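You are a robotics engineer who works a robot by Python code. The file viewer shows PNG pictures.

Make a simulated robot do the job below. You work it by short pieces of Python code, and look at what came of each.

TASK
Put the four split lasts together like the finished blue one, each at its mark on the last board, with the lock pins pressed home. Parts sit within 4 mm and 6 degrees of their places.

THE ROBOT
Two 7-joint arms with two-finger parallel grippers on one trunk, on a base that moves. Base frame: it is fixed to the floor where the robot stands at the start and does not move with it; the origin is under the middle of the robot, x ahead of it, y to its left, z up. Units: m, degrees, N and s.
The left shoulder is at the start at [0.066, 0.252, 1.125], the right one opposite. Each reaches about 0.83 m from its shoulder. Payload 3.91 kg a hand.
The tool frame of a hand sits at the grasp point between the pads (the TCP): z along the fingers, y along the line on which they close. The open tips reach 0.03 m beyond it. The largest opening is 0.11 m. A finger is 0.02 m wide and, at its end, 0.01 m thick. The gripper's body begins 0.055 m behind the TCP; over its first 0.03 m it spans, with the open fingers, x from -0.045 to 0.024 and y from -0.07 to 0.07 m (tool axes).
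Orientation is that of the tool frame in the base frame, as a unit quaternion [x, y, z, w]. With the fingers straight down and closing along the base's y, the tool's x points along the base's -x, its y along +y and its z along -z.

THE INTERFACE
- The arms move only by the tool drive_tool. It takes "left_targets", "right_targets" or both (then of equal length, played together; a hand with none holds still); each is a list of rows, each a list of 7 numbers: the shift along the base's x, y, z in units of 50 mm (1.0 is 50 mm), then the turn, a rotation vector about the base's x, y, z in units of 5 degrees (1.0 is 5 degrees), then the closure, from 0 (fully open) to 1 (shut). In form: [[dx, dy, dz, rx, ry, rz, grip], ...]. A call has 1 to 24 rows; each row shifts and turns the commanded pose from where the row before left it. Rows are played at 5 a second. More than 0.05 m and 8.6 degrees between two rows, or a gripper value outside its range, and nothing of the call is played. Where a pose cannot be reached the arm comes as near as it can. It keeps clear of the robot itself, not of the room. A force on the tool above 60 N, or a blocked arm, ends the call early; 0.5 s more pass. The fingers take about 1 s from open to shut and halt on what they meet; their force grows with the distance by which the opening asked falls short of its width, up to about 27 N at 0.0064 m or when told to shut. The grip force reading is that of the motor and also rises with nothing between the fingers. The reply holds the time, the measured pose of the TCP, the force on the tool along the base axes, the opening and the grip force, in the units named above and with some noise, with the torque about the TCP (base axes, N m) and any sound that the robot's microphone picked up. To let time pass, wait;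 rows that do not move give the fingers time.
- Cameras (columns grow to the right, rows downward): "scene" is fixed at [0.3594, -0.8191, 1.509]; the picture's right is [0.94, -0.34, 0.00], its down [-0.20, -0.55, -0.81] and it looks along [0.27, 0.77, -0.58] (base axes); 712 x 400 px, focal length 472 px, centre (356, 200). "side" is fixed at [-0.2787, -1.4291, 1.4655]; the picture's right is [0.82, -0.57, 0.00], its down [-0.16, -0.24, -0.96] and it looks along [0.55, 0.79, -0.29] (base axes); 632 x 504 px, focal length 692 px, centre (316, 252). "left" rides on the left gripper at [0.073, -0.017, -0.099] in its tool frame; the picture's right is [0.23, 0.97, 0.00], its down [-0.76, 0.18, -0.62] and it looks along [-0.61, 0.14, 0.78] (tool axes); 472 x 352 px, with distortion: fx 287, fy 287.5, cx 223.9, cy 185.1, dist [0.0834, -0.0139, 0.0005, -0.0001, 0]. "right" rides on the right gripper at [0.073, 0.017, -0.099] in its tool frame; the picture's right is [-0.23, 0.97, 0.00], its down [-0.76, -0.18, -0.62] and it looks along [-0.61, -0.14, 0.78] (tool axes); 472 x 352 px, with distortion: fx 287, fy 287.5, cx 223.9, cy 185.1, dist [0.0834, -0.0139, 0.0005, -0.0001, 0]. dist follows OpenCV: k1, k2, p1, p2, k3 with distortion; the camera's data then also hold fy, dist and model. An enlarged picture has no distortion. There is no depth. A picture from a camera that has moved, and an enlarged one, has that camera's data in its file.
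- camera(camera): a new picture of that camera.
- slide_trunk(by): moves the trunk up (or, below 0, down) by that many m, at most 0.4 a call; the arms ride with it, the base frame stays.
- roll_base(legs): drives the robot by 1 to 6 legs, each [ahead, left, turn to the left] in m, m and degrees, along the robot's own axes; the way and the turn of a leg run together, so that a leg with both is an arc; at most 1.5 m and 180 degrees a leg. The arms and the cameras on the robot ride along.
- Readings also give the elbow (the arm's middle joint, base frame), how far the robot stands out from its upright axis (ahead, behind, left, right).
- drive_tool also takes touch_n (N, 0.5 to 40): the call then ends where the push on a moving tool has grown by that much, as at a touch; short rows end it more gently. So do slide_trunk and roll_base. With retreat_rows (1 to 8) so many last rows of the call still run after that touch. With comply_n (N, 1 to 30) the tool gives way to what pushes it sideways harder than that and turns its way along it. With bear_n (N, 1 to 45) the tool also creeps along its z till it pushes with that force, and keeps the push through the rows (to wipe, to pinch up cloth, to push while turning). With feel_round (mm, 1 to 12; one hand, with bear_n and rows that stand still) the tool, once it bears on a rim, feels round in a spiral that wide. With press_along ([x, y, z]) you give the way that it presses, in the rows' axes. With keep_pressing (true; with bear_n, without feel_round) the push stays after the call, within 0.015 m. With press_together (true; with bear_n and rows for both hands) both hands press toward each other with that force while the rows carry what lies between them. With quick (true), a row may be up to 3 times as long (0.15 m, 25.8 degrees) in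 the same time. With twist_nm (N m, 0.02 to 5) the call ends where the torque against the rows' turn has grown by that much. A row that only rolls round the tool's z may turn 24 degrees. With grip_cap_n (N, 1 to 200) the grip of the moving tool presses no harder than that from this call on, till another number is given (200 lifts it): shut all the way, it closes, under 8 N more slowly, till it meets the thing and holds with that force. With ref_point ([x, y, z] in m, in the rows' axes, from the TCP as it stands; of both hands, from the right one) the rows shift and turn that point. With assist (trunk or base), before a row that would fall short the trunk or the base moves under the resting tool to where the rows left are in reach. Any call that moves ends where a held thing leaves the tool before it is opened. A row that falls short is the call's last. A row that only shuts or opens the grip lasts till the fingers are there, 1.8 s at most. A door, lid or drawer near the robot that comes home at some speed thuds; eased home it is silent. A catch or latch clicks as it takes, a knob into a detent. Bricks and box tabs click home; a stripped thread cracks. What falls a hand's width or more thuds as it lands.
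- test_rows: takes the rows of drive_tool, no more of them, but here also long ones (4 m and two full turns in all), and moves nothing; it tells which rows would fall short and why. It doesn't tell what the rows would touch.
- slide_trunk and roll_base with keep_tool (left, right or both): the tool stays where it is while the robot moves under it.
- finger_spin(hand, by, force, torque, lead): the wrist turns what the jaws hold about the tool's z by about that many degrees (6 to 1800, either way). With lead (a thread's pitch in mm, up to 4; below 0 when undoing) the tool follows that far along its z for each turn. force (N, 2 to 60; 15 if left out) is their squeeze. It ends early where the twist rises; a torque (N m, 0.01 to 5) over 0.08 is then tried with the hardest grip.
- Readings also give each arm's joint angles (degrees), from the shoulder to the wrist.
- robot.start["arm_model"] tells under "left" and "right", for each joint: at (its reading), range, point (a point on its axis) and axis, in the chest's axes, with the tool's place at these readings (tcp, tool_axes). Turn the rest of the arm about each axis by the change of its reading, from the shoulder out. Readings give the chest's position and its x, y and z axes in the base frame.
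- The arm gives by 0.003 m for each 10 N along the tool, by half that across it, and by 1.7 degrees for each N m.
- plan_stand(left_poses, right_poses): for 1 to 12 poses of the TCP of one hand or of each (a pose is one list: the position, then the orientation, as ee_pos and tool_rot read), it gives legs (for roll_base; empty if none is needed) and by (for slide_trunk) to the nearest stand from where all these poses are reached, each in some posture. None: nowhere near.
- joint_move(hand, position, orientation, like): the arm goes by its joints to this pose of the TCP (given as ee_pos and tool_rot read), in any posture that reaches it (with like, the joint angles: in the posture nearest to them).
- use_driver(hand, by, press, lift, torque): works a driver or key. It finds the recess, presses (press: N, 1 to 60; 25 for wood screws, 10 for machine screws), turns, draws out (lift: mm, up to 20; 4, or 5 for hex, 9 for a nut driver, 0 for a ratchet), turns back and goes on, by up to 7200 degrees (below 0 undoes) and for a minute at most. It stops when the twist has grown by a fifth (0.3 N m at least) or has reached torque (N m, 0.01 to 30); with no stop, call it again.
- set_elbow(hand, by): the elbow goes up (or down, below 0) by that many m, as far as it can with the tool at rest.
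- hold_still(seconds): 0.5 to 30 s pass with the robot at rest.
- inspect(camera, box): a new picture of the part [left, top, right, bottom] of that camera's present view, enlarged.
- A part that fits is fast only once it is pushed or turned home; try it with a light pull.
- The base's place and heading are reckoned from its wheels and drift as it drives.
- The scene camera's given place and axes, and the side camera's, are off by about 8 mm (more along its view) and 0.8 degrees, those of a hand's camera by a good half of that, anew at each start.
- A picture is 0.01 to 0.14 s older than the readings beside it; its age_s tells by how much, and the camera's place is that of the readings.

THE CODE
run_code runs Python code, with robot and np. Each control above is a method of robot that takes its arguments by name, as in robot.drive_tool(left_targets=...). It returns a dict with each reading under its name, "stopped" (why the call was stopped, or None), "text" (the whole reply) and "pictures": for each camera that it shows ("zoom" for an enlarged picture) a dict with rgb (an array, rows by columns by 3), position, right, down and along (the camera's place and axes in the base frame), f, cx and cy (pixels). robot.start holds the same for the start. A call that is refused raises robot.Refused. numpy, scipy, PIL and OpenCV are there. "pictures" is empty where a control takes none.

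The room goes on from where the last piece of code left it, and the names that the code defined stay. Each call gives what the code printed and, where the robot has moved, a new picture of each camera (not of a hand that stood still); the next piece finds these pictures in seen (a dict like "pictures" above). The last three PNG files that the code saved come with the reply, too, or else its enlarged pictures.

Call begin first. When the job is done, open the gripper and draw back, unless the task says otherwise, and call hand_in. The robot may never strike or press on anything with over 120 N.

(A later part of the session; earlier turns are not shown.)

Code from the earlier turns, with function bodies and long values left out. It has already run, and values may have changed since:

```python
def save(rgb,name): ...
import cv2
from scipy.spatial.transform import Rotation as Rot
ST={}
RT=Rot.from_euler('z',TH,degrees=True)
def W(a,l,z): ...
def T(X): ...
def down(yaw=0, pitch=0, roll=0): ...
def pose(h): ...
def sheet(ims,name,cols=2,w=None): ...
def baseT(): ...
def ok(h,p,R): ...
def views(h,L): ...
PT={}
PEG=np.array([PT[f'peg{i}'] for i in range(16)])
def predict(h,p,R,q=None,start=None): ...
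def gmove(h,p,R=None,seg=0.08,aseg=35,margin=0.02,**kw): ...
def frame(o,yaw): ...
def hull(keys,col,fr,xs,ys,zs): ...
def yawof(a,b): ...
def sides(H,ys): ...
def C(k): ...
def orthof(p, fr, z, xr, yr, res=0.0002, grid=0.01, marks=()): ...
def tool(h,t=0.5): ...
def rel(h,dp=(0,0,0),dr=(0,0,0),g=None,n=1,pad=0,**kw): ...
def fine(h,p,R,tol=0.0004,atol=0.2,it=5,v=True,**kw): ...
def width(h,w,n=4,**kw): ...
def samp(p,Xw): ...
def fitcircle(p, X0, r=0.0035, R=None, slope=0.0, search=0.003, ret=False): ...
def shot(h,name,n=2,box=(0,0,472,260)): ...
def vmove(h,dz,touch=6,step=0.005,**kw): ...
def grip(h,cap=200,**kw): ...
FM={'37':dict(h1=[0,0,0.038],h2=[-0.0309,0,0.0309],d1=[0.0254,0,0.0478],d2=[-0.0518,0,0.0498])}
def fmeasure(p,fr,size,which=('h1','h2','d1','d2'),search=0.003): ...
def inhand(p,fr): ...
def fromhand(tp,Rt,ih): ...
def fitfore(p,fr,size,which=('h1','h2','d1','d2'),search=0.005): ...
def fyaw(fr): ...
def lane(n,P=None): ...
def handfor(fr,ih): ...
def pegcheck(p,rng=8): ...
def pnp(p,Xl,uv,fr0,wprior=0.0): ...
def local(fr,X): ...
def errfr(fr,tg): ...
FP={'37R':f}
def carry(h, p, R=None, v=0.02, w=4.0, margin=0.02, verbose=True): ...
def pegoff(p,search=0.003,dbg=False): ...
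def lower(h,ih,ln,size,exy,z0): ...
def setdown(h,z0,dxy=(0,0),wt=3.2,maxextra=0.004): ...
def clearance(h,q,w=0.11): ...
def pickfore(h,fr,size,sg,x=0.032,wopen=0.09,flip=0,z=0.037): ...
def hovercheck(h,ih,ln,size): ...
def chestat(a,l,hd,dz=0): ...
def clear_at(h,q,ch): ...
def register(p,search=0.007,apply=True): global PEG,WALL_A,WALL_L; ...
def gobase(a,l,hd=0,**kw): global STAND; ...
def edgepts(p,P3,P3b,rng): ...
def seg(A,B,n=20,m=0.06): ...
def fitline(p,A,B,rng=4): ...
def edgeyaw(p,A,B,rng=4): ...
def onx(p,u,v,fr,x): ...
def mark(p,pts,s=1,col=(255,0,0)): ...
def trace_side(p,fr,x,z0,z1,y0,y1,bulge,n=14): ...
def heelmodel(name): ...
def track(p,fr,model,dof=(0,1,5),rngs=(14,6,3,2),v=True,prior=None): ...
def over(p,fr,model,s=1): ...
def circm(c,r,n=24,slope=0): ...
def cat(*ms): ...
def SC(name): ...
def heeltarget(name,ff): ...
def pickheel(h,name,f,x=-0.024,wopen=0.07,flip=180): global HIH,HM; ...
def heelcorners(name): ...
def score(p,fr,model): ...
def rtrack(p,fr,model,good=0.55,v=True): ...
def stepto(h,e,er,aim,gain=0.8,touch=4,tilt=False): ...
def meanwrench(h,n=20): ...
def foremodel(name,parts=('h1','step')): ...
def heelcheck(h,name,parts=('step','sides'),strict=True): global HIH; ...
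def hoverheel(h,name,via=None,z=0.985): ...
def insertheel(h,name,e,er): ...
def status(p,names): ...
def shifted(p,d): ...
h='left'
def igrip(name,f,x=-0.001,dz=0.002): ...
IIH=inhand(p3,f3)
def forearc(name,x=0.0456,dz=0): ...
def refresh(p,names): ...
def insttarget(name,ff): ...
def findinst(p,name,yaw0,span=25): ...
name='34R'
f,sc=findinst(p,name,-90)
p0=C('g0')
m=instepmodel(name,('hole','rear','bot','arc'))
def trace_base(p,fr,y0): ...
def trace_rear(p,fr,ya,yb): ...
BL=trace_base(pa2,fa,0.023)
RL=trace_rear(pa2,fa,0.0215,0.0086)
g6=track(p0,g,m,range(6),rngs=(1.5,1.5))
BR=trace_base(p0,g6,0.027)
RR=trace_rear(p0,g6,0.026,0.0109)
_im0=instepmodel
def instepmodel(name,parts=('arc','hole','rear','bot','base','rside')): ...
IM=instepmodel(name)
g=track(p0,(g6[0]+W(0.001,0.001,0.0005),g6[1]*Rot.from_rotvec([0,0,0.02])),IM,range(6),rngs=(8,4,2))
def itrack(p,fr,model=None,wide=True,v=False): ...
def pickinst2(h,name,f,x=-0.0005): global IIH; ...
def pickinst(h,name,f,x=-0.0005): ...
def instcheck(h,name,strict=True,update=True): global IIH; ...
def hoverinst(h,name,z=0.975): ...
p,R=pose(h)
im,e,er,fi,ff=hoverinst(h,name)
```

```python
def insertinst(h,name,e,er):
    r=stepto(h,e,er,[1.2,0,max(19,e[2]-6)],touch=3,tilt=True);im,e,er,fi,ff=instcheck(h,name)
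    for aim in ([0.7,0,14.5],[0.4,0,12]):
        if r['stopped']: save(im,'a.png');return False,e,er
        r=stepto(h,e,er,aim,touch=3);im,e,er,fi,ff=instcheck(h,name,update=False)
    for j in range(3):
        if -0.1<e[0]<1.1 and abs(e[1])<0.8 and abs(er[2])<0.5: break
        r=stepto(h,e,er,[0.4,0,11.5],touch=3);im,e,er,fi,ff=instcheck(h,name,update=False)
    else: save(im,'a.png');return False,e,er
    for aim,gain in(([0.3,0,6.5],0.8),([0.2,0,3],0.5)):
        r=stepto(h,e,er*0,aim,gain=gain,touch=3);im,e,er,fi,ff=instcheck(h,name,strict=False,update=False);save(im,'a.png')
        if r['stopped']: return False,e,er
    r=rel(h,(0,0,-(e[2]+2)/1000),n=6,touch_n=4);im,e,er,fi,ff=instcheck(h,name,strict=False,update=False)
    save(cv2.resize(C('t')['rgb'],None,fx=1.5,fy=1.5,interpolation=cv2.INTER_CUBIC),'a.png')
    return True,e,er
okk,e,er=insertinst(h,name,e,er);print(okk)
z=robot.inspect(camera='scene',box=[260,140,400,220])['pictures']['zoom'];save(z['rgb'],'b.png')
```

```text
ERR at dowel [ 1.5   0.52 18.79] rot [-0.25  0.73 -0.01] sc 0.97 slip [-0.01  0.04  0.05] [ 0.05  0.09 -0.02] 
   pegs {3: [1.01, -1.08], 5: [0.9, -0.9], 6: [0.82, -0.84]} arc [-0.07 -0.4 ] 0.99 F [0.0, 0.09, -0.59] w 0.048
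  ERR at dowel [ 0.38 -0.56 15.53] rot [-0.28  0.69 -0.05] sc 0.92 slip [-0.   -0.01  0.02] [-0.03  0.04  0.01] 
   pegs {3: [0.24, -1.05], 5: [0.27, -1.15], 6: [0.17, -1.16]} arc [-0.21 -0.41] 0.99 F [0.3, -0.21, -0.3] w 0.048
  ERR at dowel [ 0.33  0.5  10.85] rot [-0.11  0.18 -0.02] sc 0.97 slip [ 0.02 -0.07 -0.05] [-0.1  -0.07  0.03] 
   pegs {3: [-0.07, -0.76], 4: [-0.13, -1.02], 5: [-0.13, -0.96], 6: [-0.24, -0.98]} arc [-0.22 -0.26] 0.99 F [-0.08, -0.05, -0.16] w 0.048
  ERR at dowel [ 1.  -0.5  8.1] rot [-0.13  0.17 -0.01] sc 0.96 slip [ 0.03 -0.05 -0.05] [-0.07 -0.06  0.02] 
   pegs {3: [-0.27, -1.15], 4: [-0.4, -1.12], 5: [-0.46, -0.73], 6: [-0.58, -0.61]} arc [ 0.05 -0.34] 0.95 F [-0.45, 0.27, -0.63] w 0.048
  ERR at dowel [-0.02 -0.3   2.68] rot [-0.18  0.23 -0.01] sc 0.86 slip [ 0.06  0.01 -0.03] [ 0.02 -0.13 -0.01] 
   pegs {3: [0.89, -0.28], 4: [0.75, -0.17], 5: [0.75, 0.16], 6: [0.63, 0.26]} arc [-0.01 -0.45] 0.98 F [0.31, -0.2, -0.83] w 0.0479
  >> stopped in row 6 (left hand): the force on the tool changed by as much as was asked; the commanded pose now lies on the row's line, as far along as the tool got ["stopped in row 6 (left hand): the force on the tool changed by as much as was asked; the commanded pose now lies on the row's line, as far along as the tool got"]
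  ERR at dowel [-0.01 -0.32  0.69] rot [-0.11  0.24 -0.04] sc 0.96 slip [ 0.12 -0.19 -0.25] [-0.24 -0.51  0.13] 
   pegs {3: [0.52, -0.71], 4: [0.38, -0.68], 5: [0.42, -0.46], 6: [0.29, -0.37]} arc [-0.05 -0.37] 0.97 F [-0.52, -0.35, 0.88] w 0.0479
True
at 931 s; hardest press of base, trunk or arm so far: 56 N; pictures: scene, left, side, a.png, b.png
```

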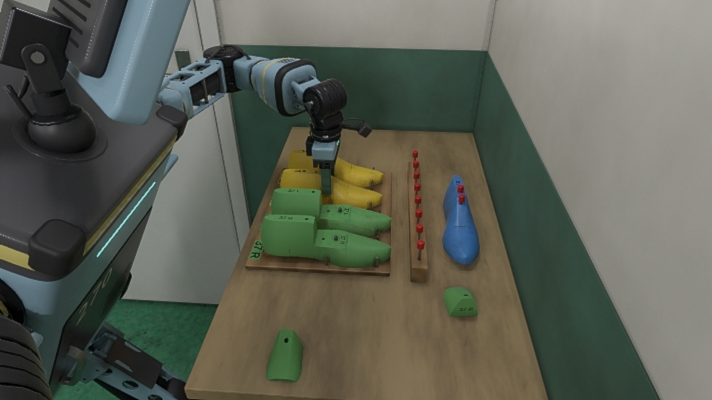

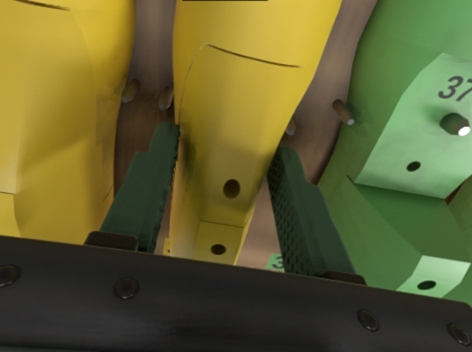

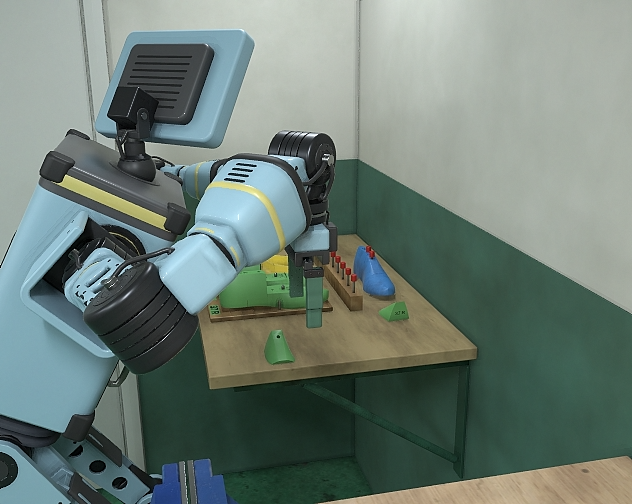

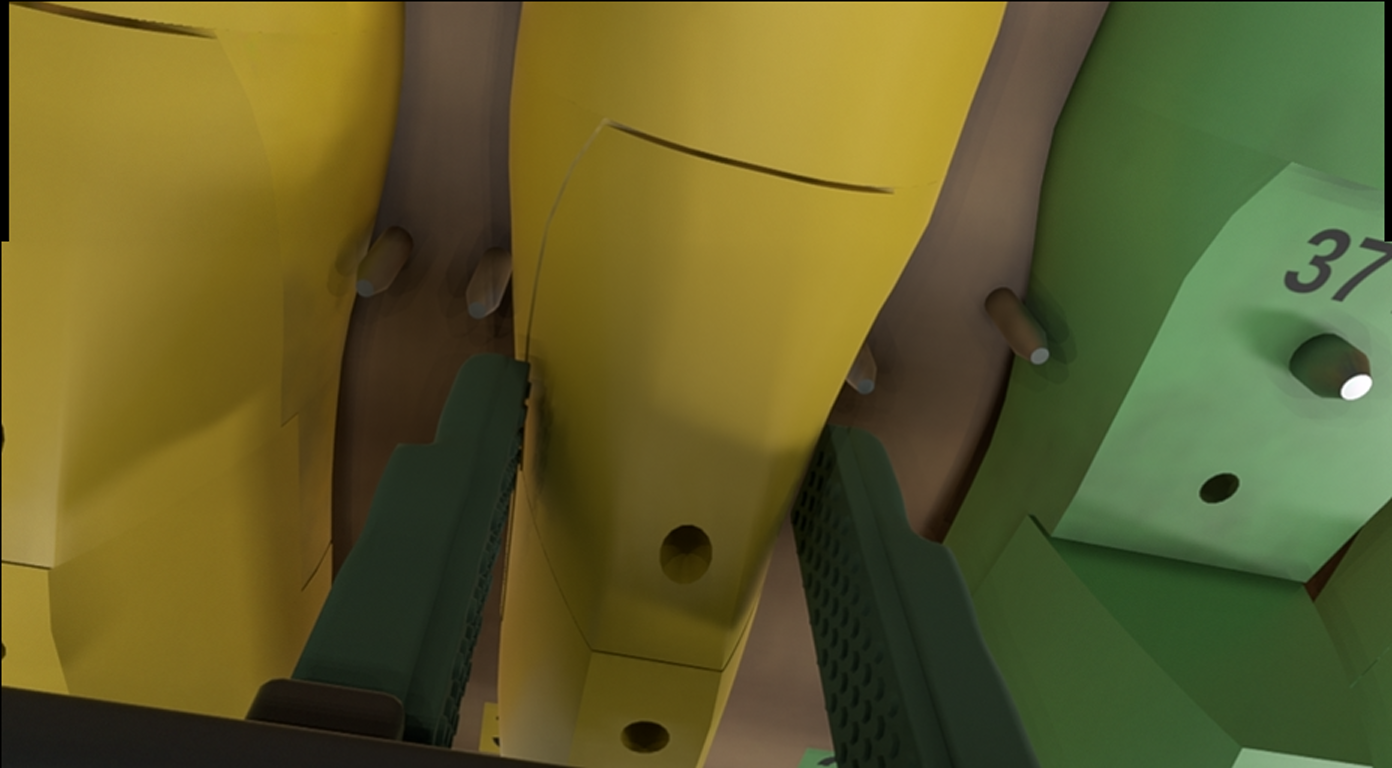

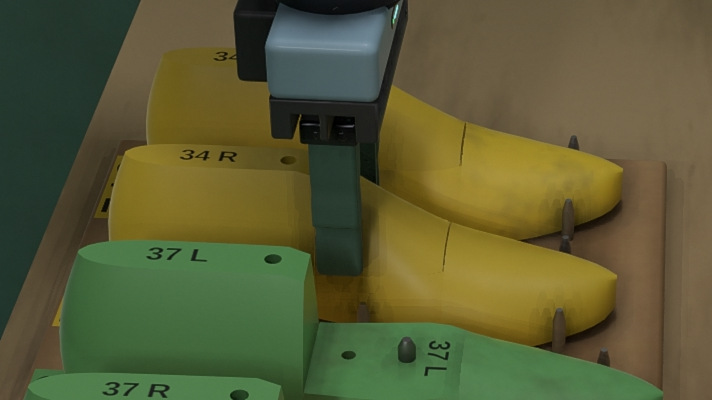

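```python
def leaveinst(h,name,w=0.064,others=()):
    width(h,w,n=5,grip_cap_n=200);vmove(h,0.05,touch=4)
    p=shot(h,'t');D=pegoff(p);o=W(*np.median(list(D.values()),0)/1000,0)
    m=instepmodel(name,('arc','hole','rear'));tg=insttarget(name,(FP[name][0]+o,FP[name][1]));g=track(p,tg,m,rngs=(3,2));print(D,score(p,g,m))
    if others: refresh(p,others)
    save(over(p,g,m),'c.png')
leaveinst(h,name,others=['37L'])
p,R=pose(h);gmove(h,W(*T(p)[:2],1.01),down(180));gmove(h,W(0.55,0.02,1.01),down(180));
name='37L';IM=instepmodel(name)
gmove(h,W(*T(PT['I37L'])[:2],0.95),down(90),step=0.02);width(h,0.072,grip_cap_n=200)
p=shot(h,'t');f,sc=findinst(p,name,-90);save(over(p,f,IM),'a.png')
```

```text
width 0.0637 gf 0.0 F [0.3, 0.9, 0.1]
left T=[0.5124 0.3021 0.9788] yaw,pitch,roll=178.87,-0.15,-0.38 w=0.0637 gf=0.0 F=[-1.2, -0.6, -0.4] tq=[0.03, 0.03, 0.01] elb=[0.256 0.463 1.126] q=[115.4, 83.6, -77.9, 121.7, -85.7, 98.1, 37.3]
track (array([-0.2 , -0.37,  0.  ]), array([ 0.  ,  0.  , -0.01])) n 68 / 68 med 0.07 90% 0.49
{3: array([ 0.48, -0.81]), 4: array([ 0.39, -0.85]), 5: array([ 0.44, -0.81]), 6: array([ 0.36, -0.82]), 7: array([ 0.49, -0.65])} 0.8917092122423038
off [ 0.44 -0.81  0.  ] [3, 4, 5, 6, 7]
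37L moved [-0.01  0.04] 0.12 vs lane (array([-1.98,  0.72,  0.  ]), array([ 0.  ,  0.  , -0.39])) 0.87
left T=[0.5109 0.3016 1.0106] yaw,pitch,roll=-179.71,0.18,-0.32 w=0.0637 gf=0.0 F=[0.6, 0.3, -0.2] tq=[0.0, 0.0, 0.0] elb=[0.26  0.466 1.126] q=[117.9, 82.4, -74.7, 120.4, -82.4, 103.2, 39.1] err=1.7mm 0.46deg
left T=[0.5533 0.0156 1.0094] yaw,pitch,roll=179.93,-0.22,-0.04 w=0.0637 gf=0.1 F=[0.2, -0.1, 0.2] tq=[0.04, -0.01, 0.0] elb=[0.472 0.307 1.143] q=[119.5, 35.8, -80.0, 115.6, -83.6, 99.3, 80.5] err=5.5mm 0.24deg
left T=[ 0.4951 -0.1304  0.9469] yaw,pitch,roll=89.87,-0.06,-0.10 w=0.0637 gf=0.0 F=[0.0, 0.2, -0.7] tq=[-0.03, -0.01, -0.04] elb=[0.52  0.176 1.111] q=[113.9, 11.6, -85.1, 111.6, -91.8, 95.0, 9.7] err=3.3mm 0.17deg
width 0.072 gf 0.1 F [0.6, 0.4, -0.4]
track (array([-0.11, -0.32,  0.13]), array([-0.63,  0.39,  0.44])) n 113 / 113 med 0.17 90% 0.4
hole 3.7 0.009 score 0.7969782940370447 0.8669907901297171 [ 0.4956 -0.1311  0.8501] -89.17830503376689
at 947 s; hardest press of base, trunk or arm so far: 56 N; pictures: scene, left, side, c.png, a.png
```

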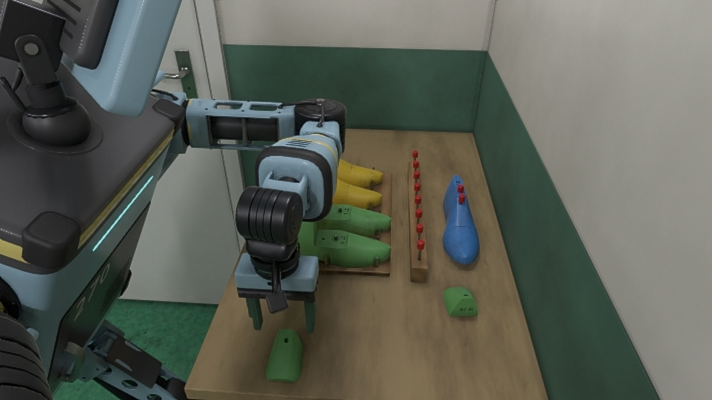

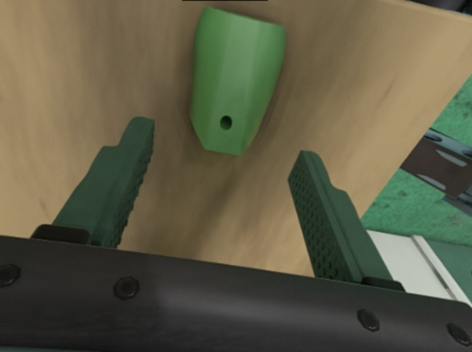

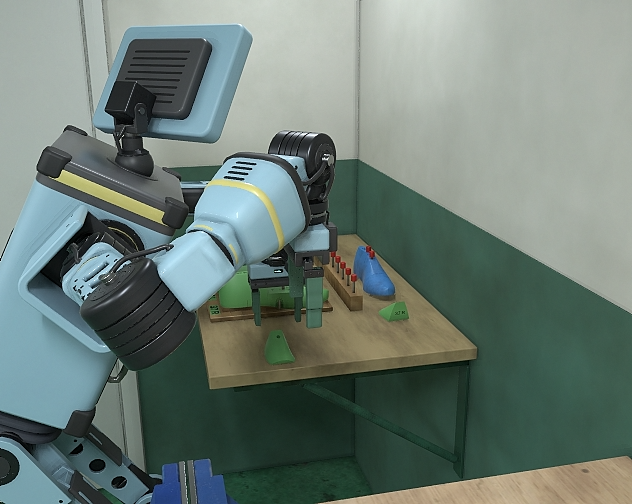

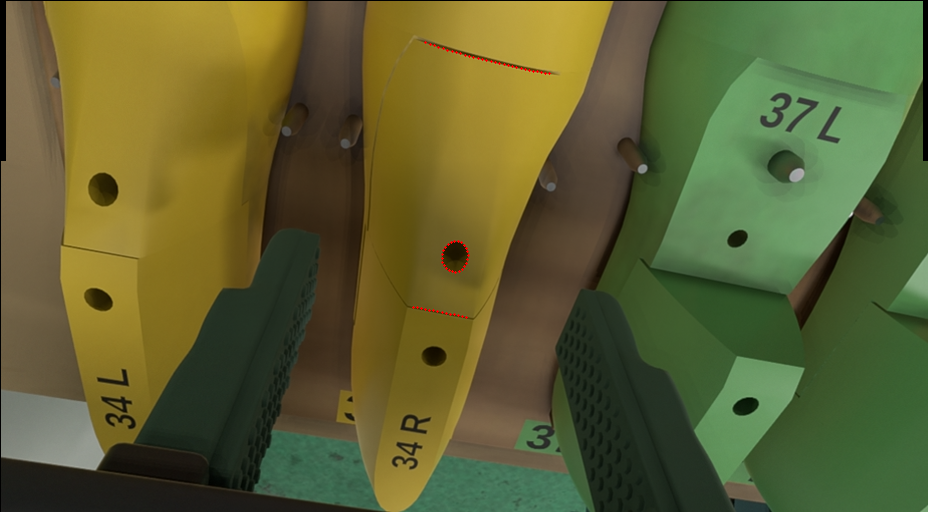

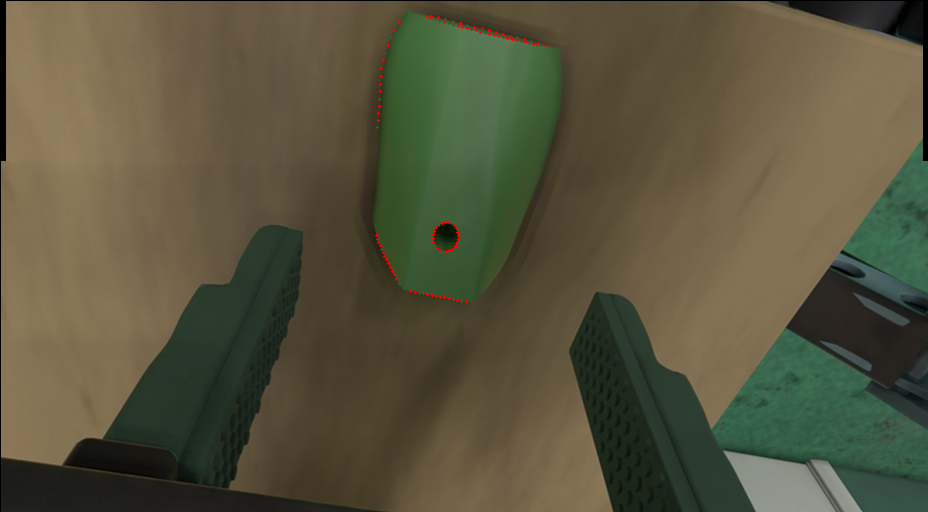

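```python
pickinst(h,name,f)
```

```text
left T=[ 0.4925 -0.1296  0.9374] yaw,pitch,roll=90.70,-0.06,0.32 w=0.072 gf=0.0 F=[-0.4, -0.1, -0.4] tq=[0.01, -0.05, -0.05] elb=[0.517 0.18  1.102] q=[112.9, 11.8, -85.9, 111.9, -92.7, 94.4, 10.5] err=1.6mm 0.45deg
left T=[ 0.4926 -0.131   0.9073] yaw,pitch,roll=90.70,-0.06,0.32 w=0.072 gf=0.0 F=[0.5, 0.7, 0.7] tq=[-0.02, 0.01, 0.0] elb=[0.513 0.178 1.091] q=[110.9, 11.9, -89.3, 111.6, -96.0, 91.5, 10.3]
itrack 0.89 [-0.04 -0.63  0.52] [-0.56  0.32  0.33]
itrack 0.9 [-0.43  0.73  0.29] [-0.54  0.33  0.  ]
tcp in part [-0.0011 -0.0036  0.0365] [ 0.4928 -0.1299  0.8873]
itrack 0.9 [-0.09  0.05  0.43] [-0.52  0.29 -0.1 ]
tcp in part [-0.001  -0.0027  0.0312] [ 0.4937 -0.1299  0.8824]
width 0.0529 gf 12.0 F [-0.09, 0.04, 0.05] tq [0.03, 0.05, 0.02]
itrack 0.89 [0.01 0.26 0.14] [0.21 0.01 0.  ]
[-0.07, 0.27, -0.82] 0.0529
itrack 0.82 [ 0.02 -0.02 -0.08] [-0.01 -0.15  0.04]
[-0.0009 -0.0029  0.0312] [-0.3279  0.1274  0.0004]
at 959 s; hardest press of base, trunk or arm so far: 56 N; pictures: scene, left, side, a.png
```

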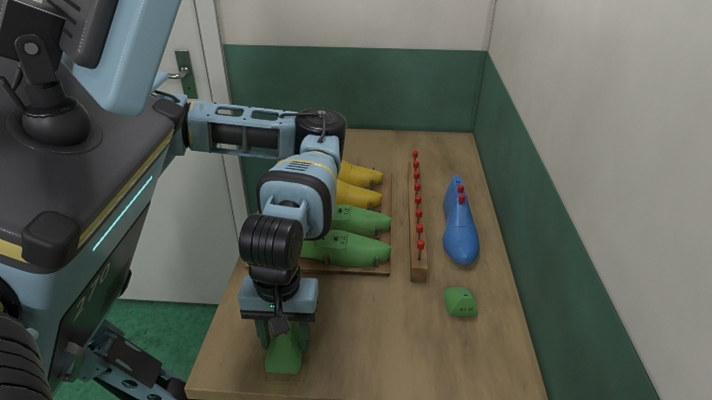

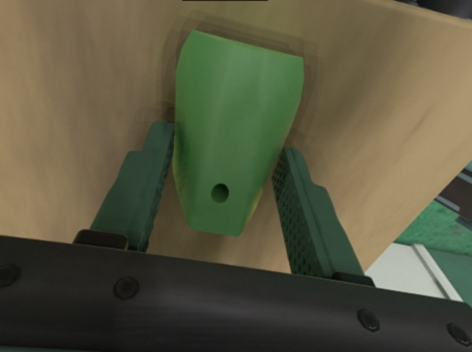

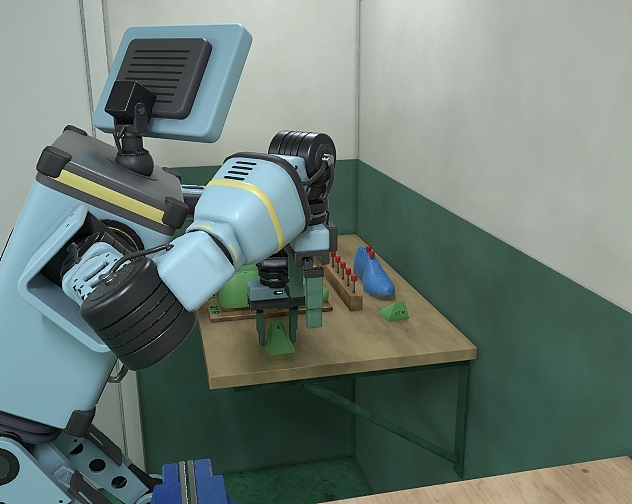

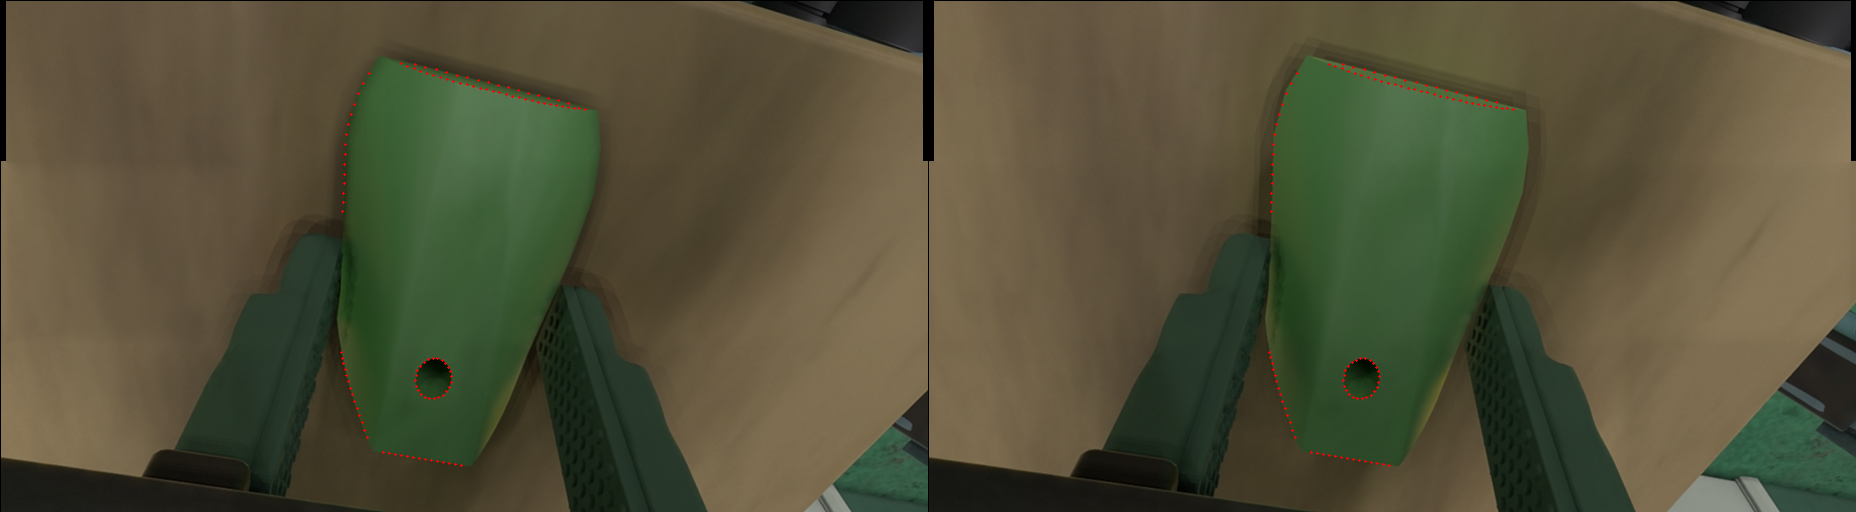

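```python
p,R=pose(h);carry(h,W(*T(p)[:2],0.945),v=0.012)
carry(h,W(0.565,-0.03,0.978),down(180),v=0.012,w=3.5)
im,e,er,fi,ff=hoverinst(h,name,z=0.978);save(im,'a.png')
```

```text
left T=[ 0.4939 -0.1297  0.9426] yaw,pitch,roll=90.70,-0.13,-0.19 w=0.0529 gf=12.0 F=[0.1, 0.2, -0.7] tq=[0.02, -0.04, 0.03] elb=[0.517 0.176 1.11 ] q=[113.7, 11.6, -86.0, 111.8, -92.4, 94.3, 10.7] err=2.7
left T=[ 0.5667 -0.0293  0.9783] yaw,pitch,roll=179.93,-0.00,0.00 w=0.0529 gf=11.4 F=[0.7, 0.3, -0.7] tq=[-0.01, -0.01, 0.0] elb=[0.494 0.268 1.128] q=[115.5, 27.5, -81.6, 109.5, -88.9, 97.7, 81.8] err=1.9
left T=[0.557  0.1439 0.977 ] yaw,pitch,roll=179.81,-0.00,0.00 w=0.0529 gf=12.0 F=[-1.0, -0.9, -1.8] tq=[-0.02, 0.04, -0.02] elb=[0.392 0.402 1.128] q=[115.0, 56.8, -80.2, 119.7, -87.3, 97.5, 62.8] err=1.7
off [0.41 0.33 0.  ] [0]
37L moved [-0.45 -0.79] 0.39 vs lane (array([-2.44, -0.07,  0.  ]), array([0., 0., 0.])) 0.77
itrack 0.88 [-0.01  0.   -0.07] [ 0.03  0.11 -0.02]
left T=[0.5356 0.2049 0.9785] yaw,pitch,roll=-179.71,-0.14,-0.49 w=0.0529 gf=12.1 F=[0.1, 0.2, -0.6] tq=[0.0, 0.03, 0.01] elb=[0.337 0.438 1.127] q=[113.9, 68.0, -78.5, 123.3, -86.8, 98.0, 55.8] err=1.3
left T=[0.5249 0.2047 0.9556] yaw,pitch,roll=179.92,-0.45,-0.67 w=0.0529 gf=12.2 F=[-1.0, -0.1, -0.2] tq=[-0.03, -0.01, -0.01] elb=[0.332 0.442 1.12 ] q=[111.0, 69.5, -79.6, 126.1, -90.0, 95.0, 56.3] err=1.8
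  ERR at dowel [ 3.84  0.75 23.92] rot [ 0.27 -0.16 -0.11] sc 0.92 slip [-0.01  0.12 -0.13] [ 0.25  0.11 -0.05] 
   pegs {3: [-0.12, 0.08], 4: [-0.22, 0.14]} arc [-0.39  7.52] 0.63 F [0.22, -0.08, -1.1] w 0.0529
at 978 s; hardest press of base, trunk or arm so far: 56 N; pictures: scene, left, side, a.png
```

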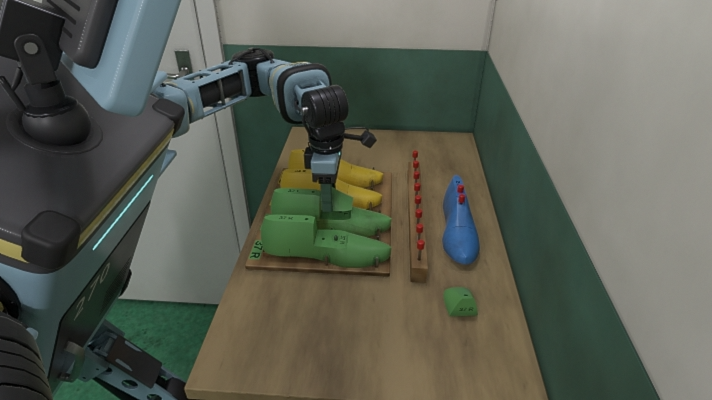

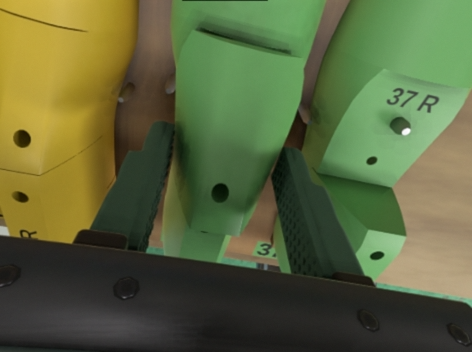

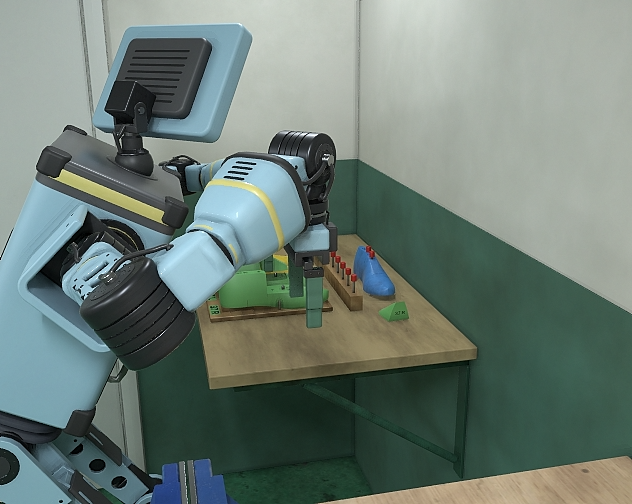

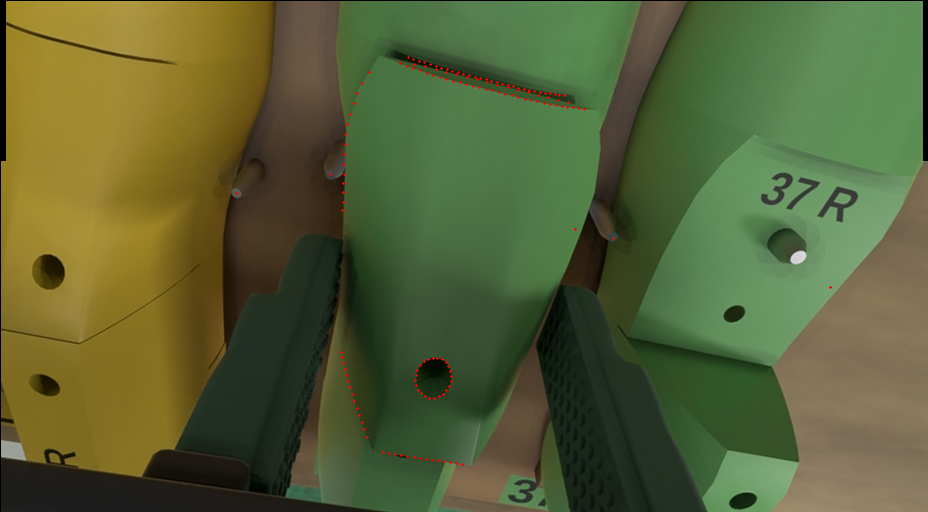

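```python
L=lane('37L');FP['37L']=(L[0]+L[1].apply([-0.002,0.00065,0]),L[1]*Rot.from_euler('z',-0.35,degrees=True))
im,e,er,fi,ff=instcheck(h,name,update=False)
okk,e,er=insertinst(h,name,e,er);print(okk)
z=robot.inspect(camera='scene',box=[255,160,405,250])['pictures']['zoom'];save(z['rgb'],'b.png')
```

```text
ERR at dowel [ 3.44  0.16 24.02] rot [ 0.27 -0.16  0.24] sc 0.92 slip [ 0.   -0.05 -0.01] [-0.08 -0.01  0.02] 
   pegs {3: [-0.13, 0.07], 4: [-0.23, 0.13]} arc [-0.1   0.96] 0.62 F [-0.29, -0.21, -0.53] w 0.0529
  ERR at dowel [ 1.17  0.49 19.51] rot [ 0.92  0.05 -0.01] sc 0.95 slip [-0.03  0.41  0.12] [ 0.62  0.22 -0.2 ] 
   pegs {3: [-0.28, -0.19], 4: [-0.32, -0.2]} arc [-0.29  0.82] 0.98 F [-0.08, -0.13, -0.55] w 0.0529
  ERR at dowel [ 2.   -0.86 15.82] rot [0.95 0.12 0.03] sc 0.98 slip [ 0.03 -0.39 -0.1 ] [-0.58 -0.15  0.18] 
   pegs {3: [-0.24, -0.45], 4: [-0.43, -0.19]} arc [0.15 0.69] 0.97 F [0.16, 0.31, -0.85] w 0.0529
  ERR at dowel [-0.55  0.34 10.63] rot [0.89 0.12 0.08] sc 0.99 slip [ 0.01 -0.19 -0.03] [-0.3  -0.03  0.1 ] 
   pegs {1: [0.97, 0.19], 2: [0.74, 0.2], 3: [0.75, -0.1], 4: [0.64, -0.07]} arc [-0.2   0.95] 0.98 F [0.09, -0.11, -0.55] w 0.0529
  ERR at dowel [ 1.48  0.4  12.21] rot [0.91 0.09 0.02] sc 0.99 slip [ 0.01 -0.21 -0.03] [-0.32 -0.01  0.1 ] 
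   pegs {3: [-0.3, -0.08], 4: [-0.49, 0.16]} arc [-0.44  4.96] 0.64 F [0.02, 0.19, -0.43] w 0.0529
  ERR at dowel [ 0.64  0.44 12.46] rot [0.91 0.09 0.07] sc 0.99 slip [ 0.02 -0.18 -0.04] [-0.28 -0.02  0.09] 
   pegs {2: [-1.67, -0.16], 3: [-1.67, 0.1], 4: [-1.87, 0.36]} arc [0.07 0.85] 0.97 F [-0.08, 0.03, -0.37] w 0.0529
  ERR at dowel [-0.23  0.38  5.37] rot [0.89 0.12 0.07] sc 0.99 slip [ 0.04 -0.23 -0.03] [-0.36 -0.03  0.11] 
   pegs {2: [-1.04, -0.05], 3: [-1.02, 0.02], 4: [-1.2, 0.19]} arc [-0.01  0.98] 0.99 F [0.05, 0.09, -0.79] w 0.0529
  ERR at dowel [ 0.86 -0.44  3.5 ] rot [1.02 0.15 0.13] sc 0.99 slip [ 0.06 -0.18 -0.03] [-0.29 -0.05  0.07] 
   pegs {2: [0.12, 0.4], 3: [0.05, 0.43], 4: [-0.22, 0.66]} arc [-0.57  0.21] 0.98 F [0.04, 0.48, -0.71] w 0.0529
  >> stopped in row 6 (left hand): the force on the tool changed by as much as was asked; the commanded pose now lies on the row's line, as far along as the tool got ["stopped in row 6 (left hand): the force on the tool changed by as much as was asked; the commanded pose now lies on the row's line, as far along as the tool got"]
  ERR at dowel [ 0.14 -0.11  0.68] rot [ 0.9  -0.01  0.05] sc 0.99 slip [ 0.04 -0.18  0.08] [-0.33  0.22  0.06] 
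   pegs {2: [0.28, -0.15], 3: [0.33, -0.35], 4: [0.16, -0.25]} arc [-0.12  0.47] 0.99 F [0.0, 0.62, 0.33] w 0.0528
True
at 991 s; hardest press of base, trunk or arm so far: 56 N; pictures: scene, left, side, a.png, b.png
```

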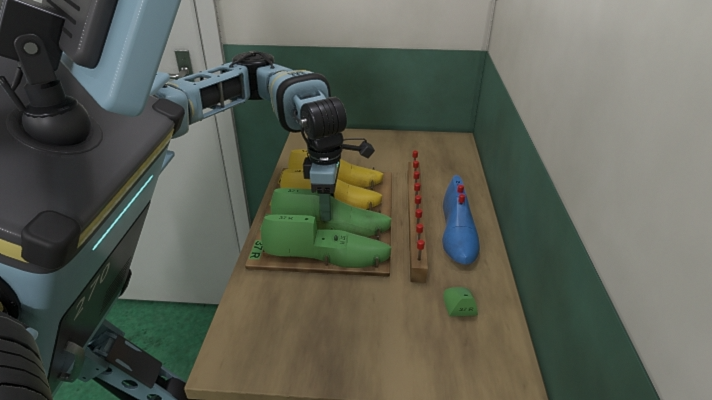

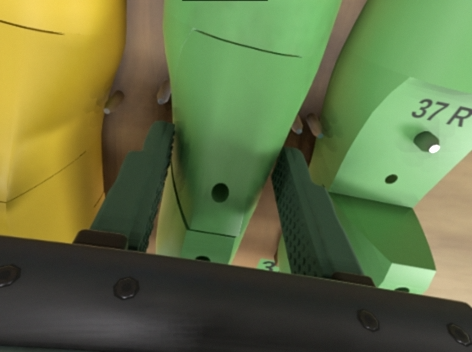

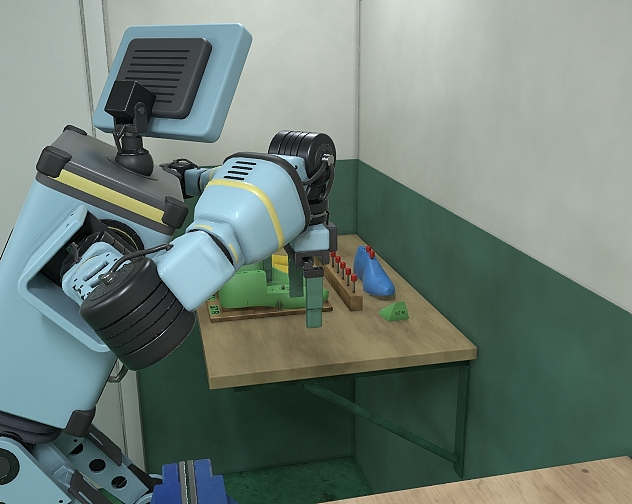

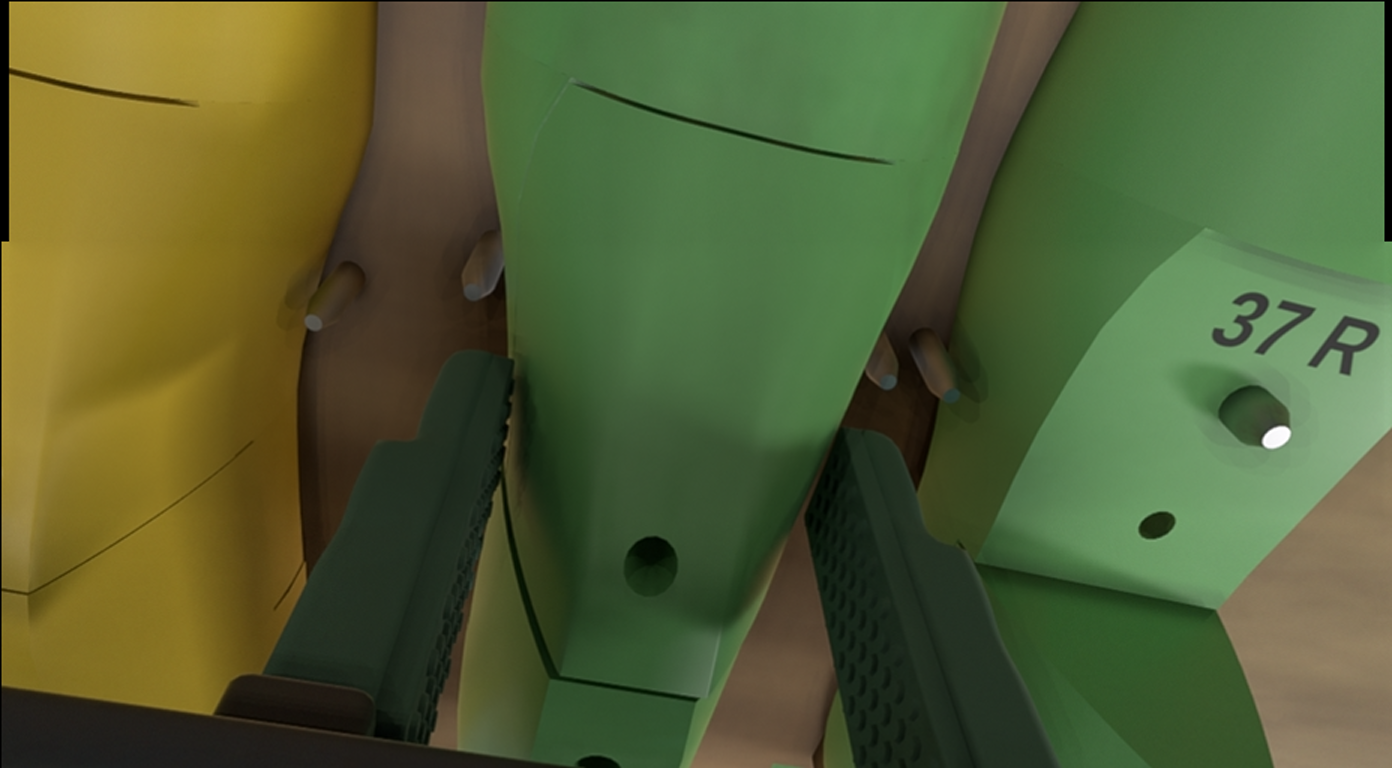

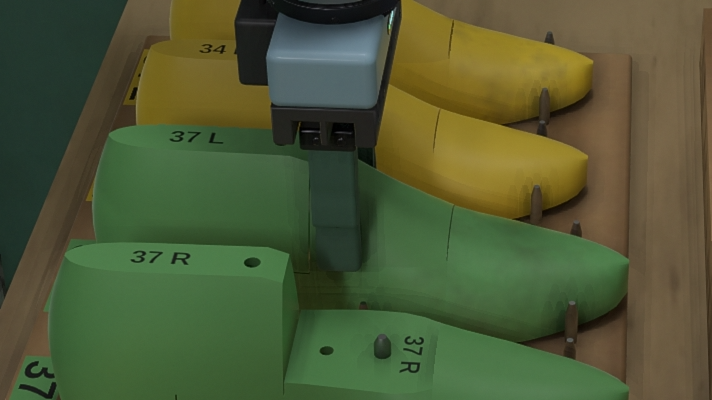

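```python
leaveinst(h,name,w=0.068,others=['37R'])
p,R=pose(h);gmove(h,W(*T(p)[:2],1.01),down(180))
print(baseT())
X=T(PT['I37R']);
for y in(-90,270):
    print(ok(h,W(X[0],X[1],0.8815),down(y)),predict(h,W(X[0],X[1],0.93),down(y)))
z=robot.inspect(camera='scene',box=[400,220,520,330])['pictures']['zoom'];save(z['rgb'],'b.png')
```

```text
width 0.0679 gf 0.1 F [-0.4, 0.0, -0.6]
left T=[0.523  0.2038 0.9824] yaw,pitch,roll=179.81,-0.58,-0.58 w=0.0679 gf=0.1 F=[0.6, -0.1, -0.5] tq=[0.02, 0.0, -0.03] elb=[0.333 0.438 1.124] q=[112.5, 69.3, -76.2, 126.3, -86.7, 98.6, 56.9]
track (array([ 0.27, -0.61,  0.  ]), array([0.  , 0.  , 0.21])) n 68 / 68 med 0.2 90% 1.22
{1: array([ 0.78, -0.17]), 2: array([ 0.58, -0.11]), 3: array([0.54, 0.02]), 4: array([0.4 , 0.16]), 5: array([0.29, 0.55])} 0.6893017210808143
off [0.54 0.02 0.  ] [1, 2, 3, 4, 5]
37R moved [ 0.45 -0.08] 0.04 vs lane (array([-0.58, -0.85,  0.  ]), array([ 0.  ,  0.  , -0.61])) 0.93
left T=[0.5207 0.2033 1.0108] yaw,pitch,roll=179.70,-0.09,-0.13 w=0.0679 gf=0.0 F=[0.9, 0.4, -0.7] tq=[0.0, 0.01, -0.03] elb=[0.332 0.44  1.135] q=[115.0, 68.7, -73.7, 125.2, -82.6, 101.9, 57.0] err=2.6mm 0.34deg
[ 0.1191 -0.1138  0.4   ]
True ((np.float64(0.04124417936346901), 'hand'), array([114.1313,   3.0787, -82.0244,  35.0282, -98.2442,  91.7961, 121.6727]))
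True ((np.float64(0.04124417936347001), 'hand'), array([114.1313,   3.0787, -82.0244,  35.0282, -98.2442,  91.7961, 121.6727]))
at 996 s; hardest press of base, trunk or arm so far: 56 N; pictures: scene, left, side, c.png, b.png
```

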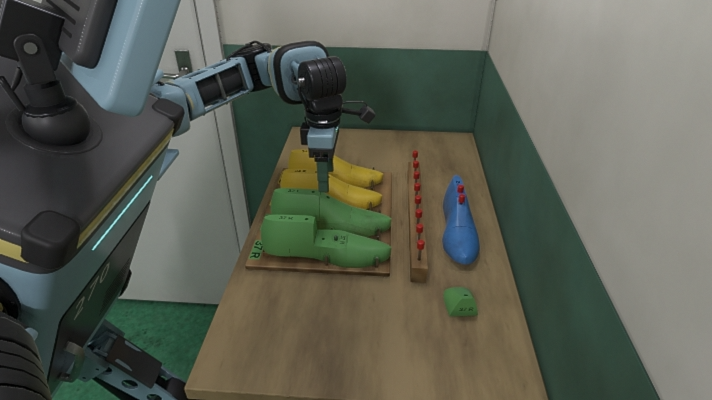

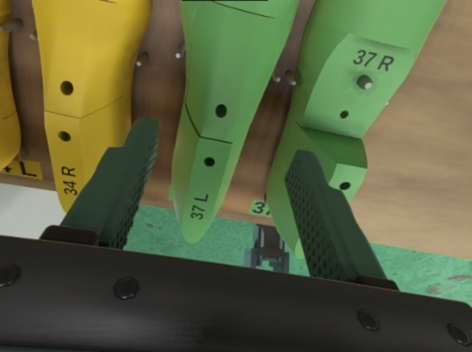

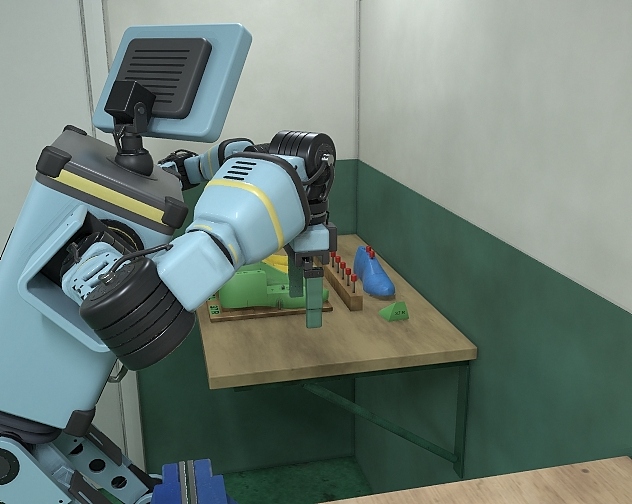

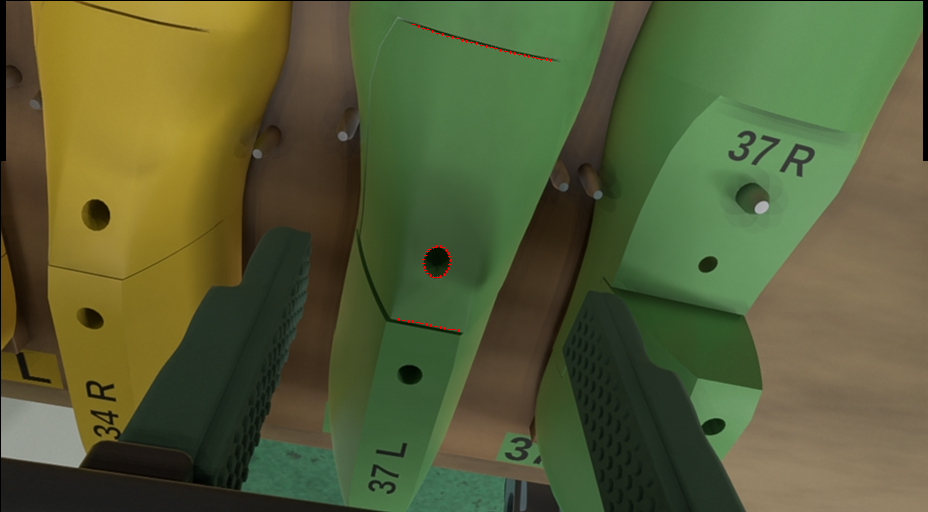

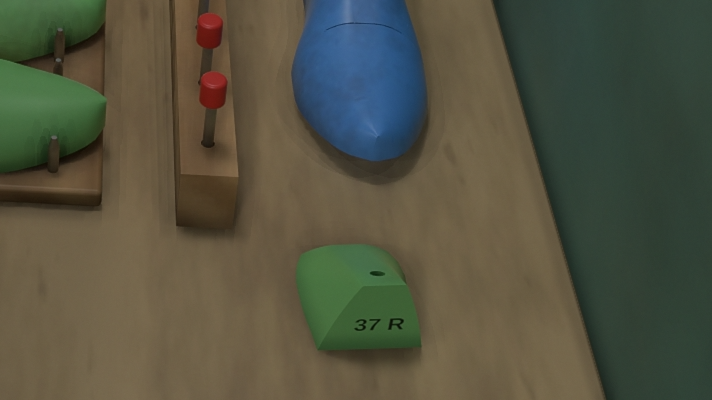

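```python
name='37R';IM=instepmodel(name)
gmove(h,W(0.64,0.0,1.01),down(230));gmove(h,W(0.74,-0.01,1.0),down(270),step=0.02)
gmove(h,W(*T(PT['I37R'])[:2],0.95),down(270),step=0.02);width(h,0.072,grip_cap_n=200)
p=shot(h,'t');f,sc=findinst(p,name,90);save(over(p,f,IM),'a.png')
```

```text
left T=[ 0.6416 -0.0017  1.0114] yaw,pitch,roll=-130.16,-0.17,-0.20 w=0.0679 gf=0.0 F=[0.3, 0.3, -0.7] tq=[0.0, -0.02, 0.03] elb=[0.499 0.262 1.136] q=[119.6, 26.9, -79.1, 93.7, -87.9, 101.8, 117.1] err=2.7mm 0.30deg
left T=[ 0.7424 -0.0073  1.0002] yaw,pitch,roll=-90.29,-0.29,0.19 w=0.0679 gf=0.0 F=[0.6, -0.1, 0.0] tq=[-0.02, -0.03, 0.02] elb=[0.518 0.197 1.139] q=[120.2, 14.9, -81.1, 62.8, -92.7, 99.4, 137.8] err=3.6mm 0.45deg
left T=[ 0.7963 -0.0105  0.9482] yaw,pitch,roll=-90.29,0.38,0.16 w=0.0679 gf=0.1 F=[-0.1, 0.1, -1.0] tq=[0.01, -0.01, -0.03] elb=[0.52  0.126 1.123] q=[117.4, 3.3, -83.2, 35.7, -95.6, 93.3, 121.9] err=2.6mm 0.50deg
width 0.0718 gf 0.1 F [0.0, -0.3, 0.4]
track (array([ 0.04, -0.04, -0.71]), array([-0.1 , -0.71,  0.07])) n 98 / 113 med 0.07 90% 0.29
hole 3.71 0.026 score 0.7821898823066359 0.8288589235269663 [ 0.7958 -0.0085  0.8493] 96.65127498336479
at 1003 s; hardest press of base, trunk or arm so far: 56 N; pictures: scene, left, side, a.png
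```

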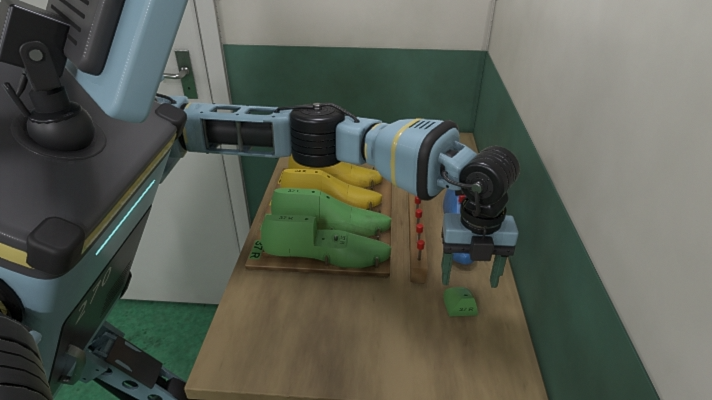

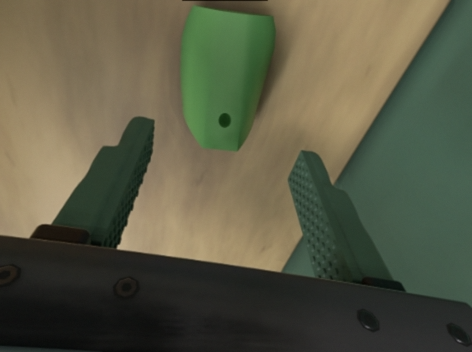

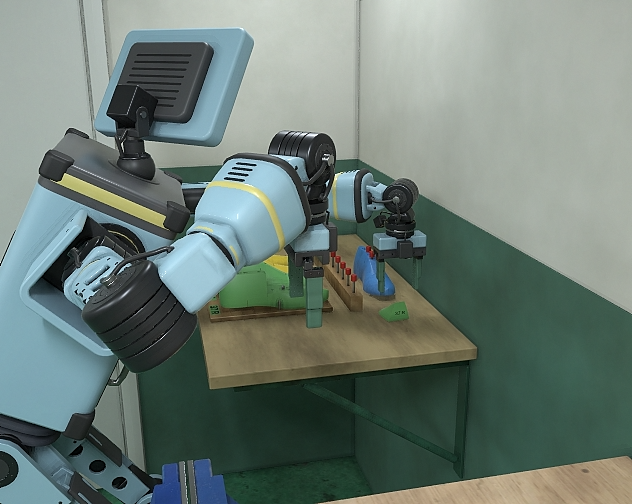

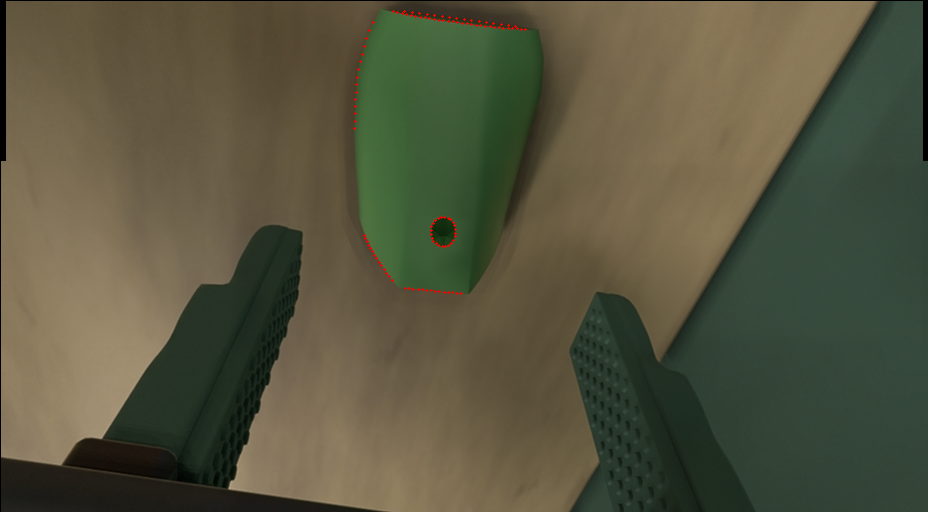

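```python
pg,Rg=igrip(name,f);assert ok(h,pg,Rg)
pickinst(h,name,f)
```

```text
left T=[ 0.7932 -0.0099  0.9371] yaw,pitch,roll=-83.39,0.09,-0.07 w=0.0718 gf=0.0 F=[0.3, -1.2, -0.1] tq=[-0.02, -0.02, -0.01] elb=[0.521 0.137 1.116] q=[116.3, 4.5, -83.5, 38.5, -96.1, 92.6, 130.3] err=0.9mm 0.12deg
left T=[ 0.792  -0.0097  0.9071] yaw,pitch,roll=-83.64,0.09,-0.07 w=0.0718 gf=0.2 F=[0.8, -0.6, 0.3] tq=[0.02, 0.01, 0.01] elb=[0.521 0.137 1.101] q=[113.6, 5.0, -84.2, 39.3, -97.0, 90.0, 130.5]
itrack 0.85 [-0.2  -0.2   0.22] [-0.13 -0.38  0.07]
itrack 0.87 [0.37 0.45 0.68] [-0.42 -0.16  0.18]
tcp in part [-0.0005  0.0027  0.0347] [ 0.7926 -0.0094  0.8856]
itrack 0.86 [-1.29 -0.54  0.05] [-0.37 -0.1  -0.04]
tcp in part [-0.0007  0.0034  0.0315] [ 0.7927 -0.0109  0.8825]
width 0.0525 gf 12.5 F [0.09, -0.12, 0.21] tq [0.0, 0.02, -0.02]
itrack 0.86 [0.04 0.91 0.05] [-0.01  0.04 -0.02]
[0.24, -0.05, -0.73] 0.0517
itrack 0.84 [ 0.11  0.28 -1.45] [-1.64 -0.18  0.  ]
[-0.0008  0.0012  0.0332] [-2.171  -0.2691 -0.0051]
at 1015 s; hardest press of base, trunk or arm so far: 56 N; pictures: scene, left, side, a.png
```

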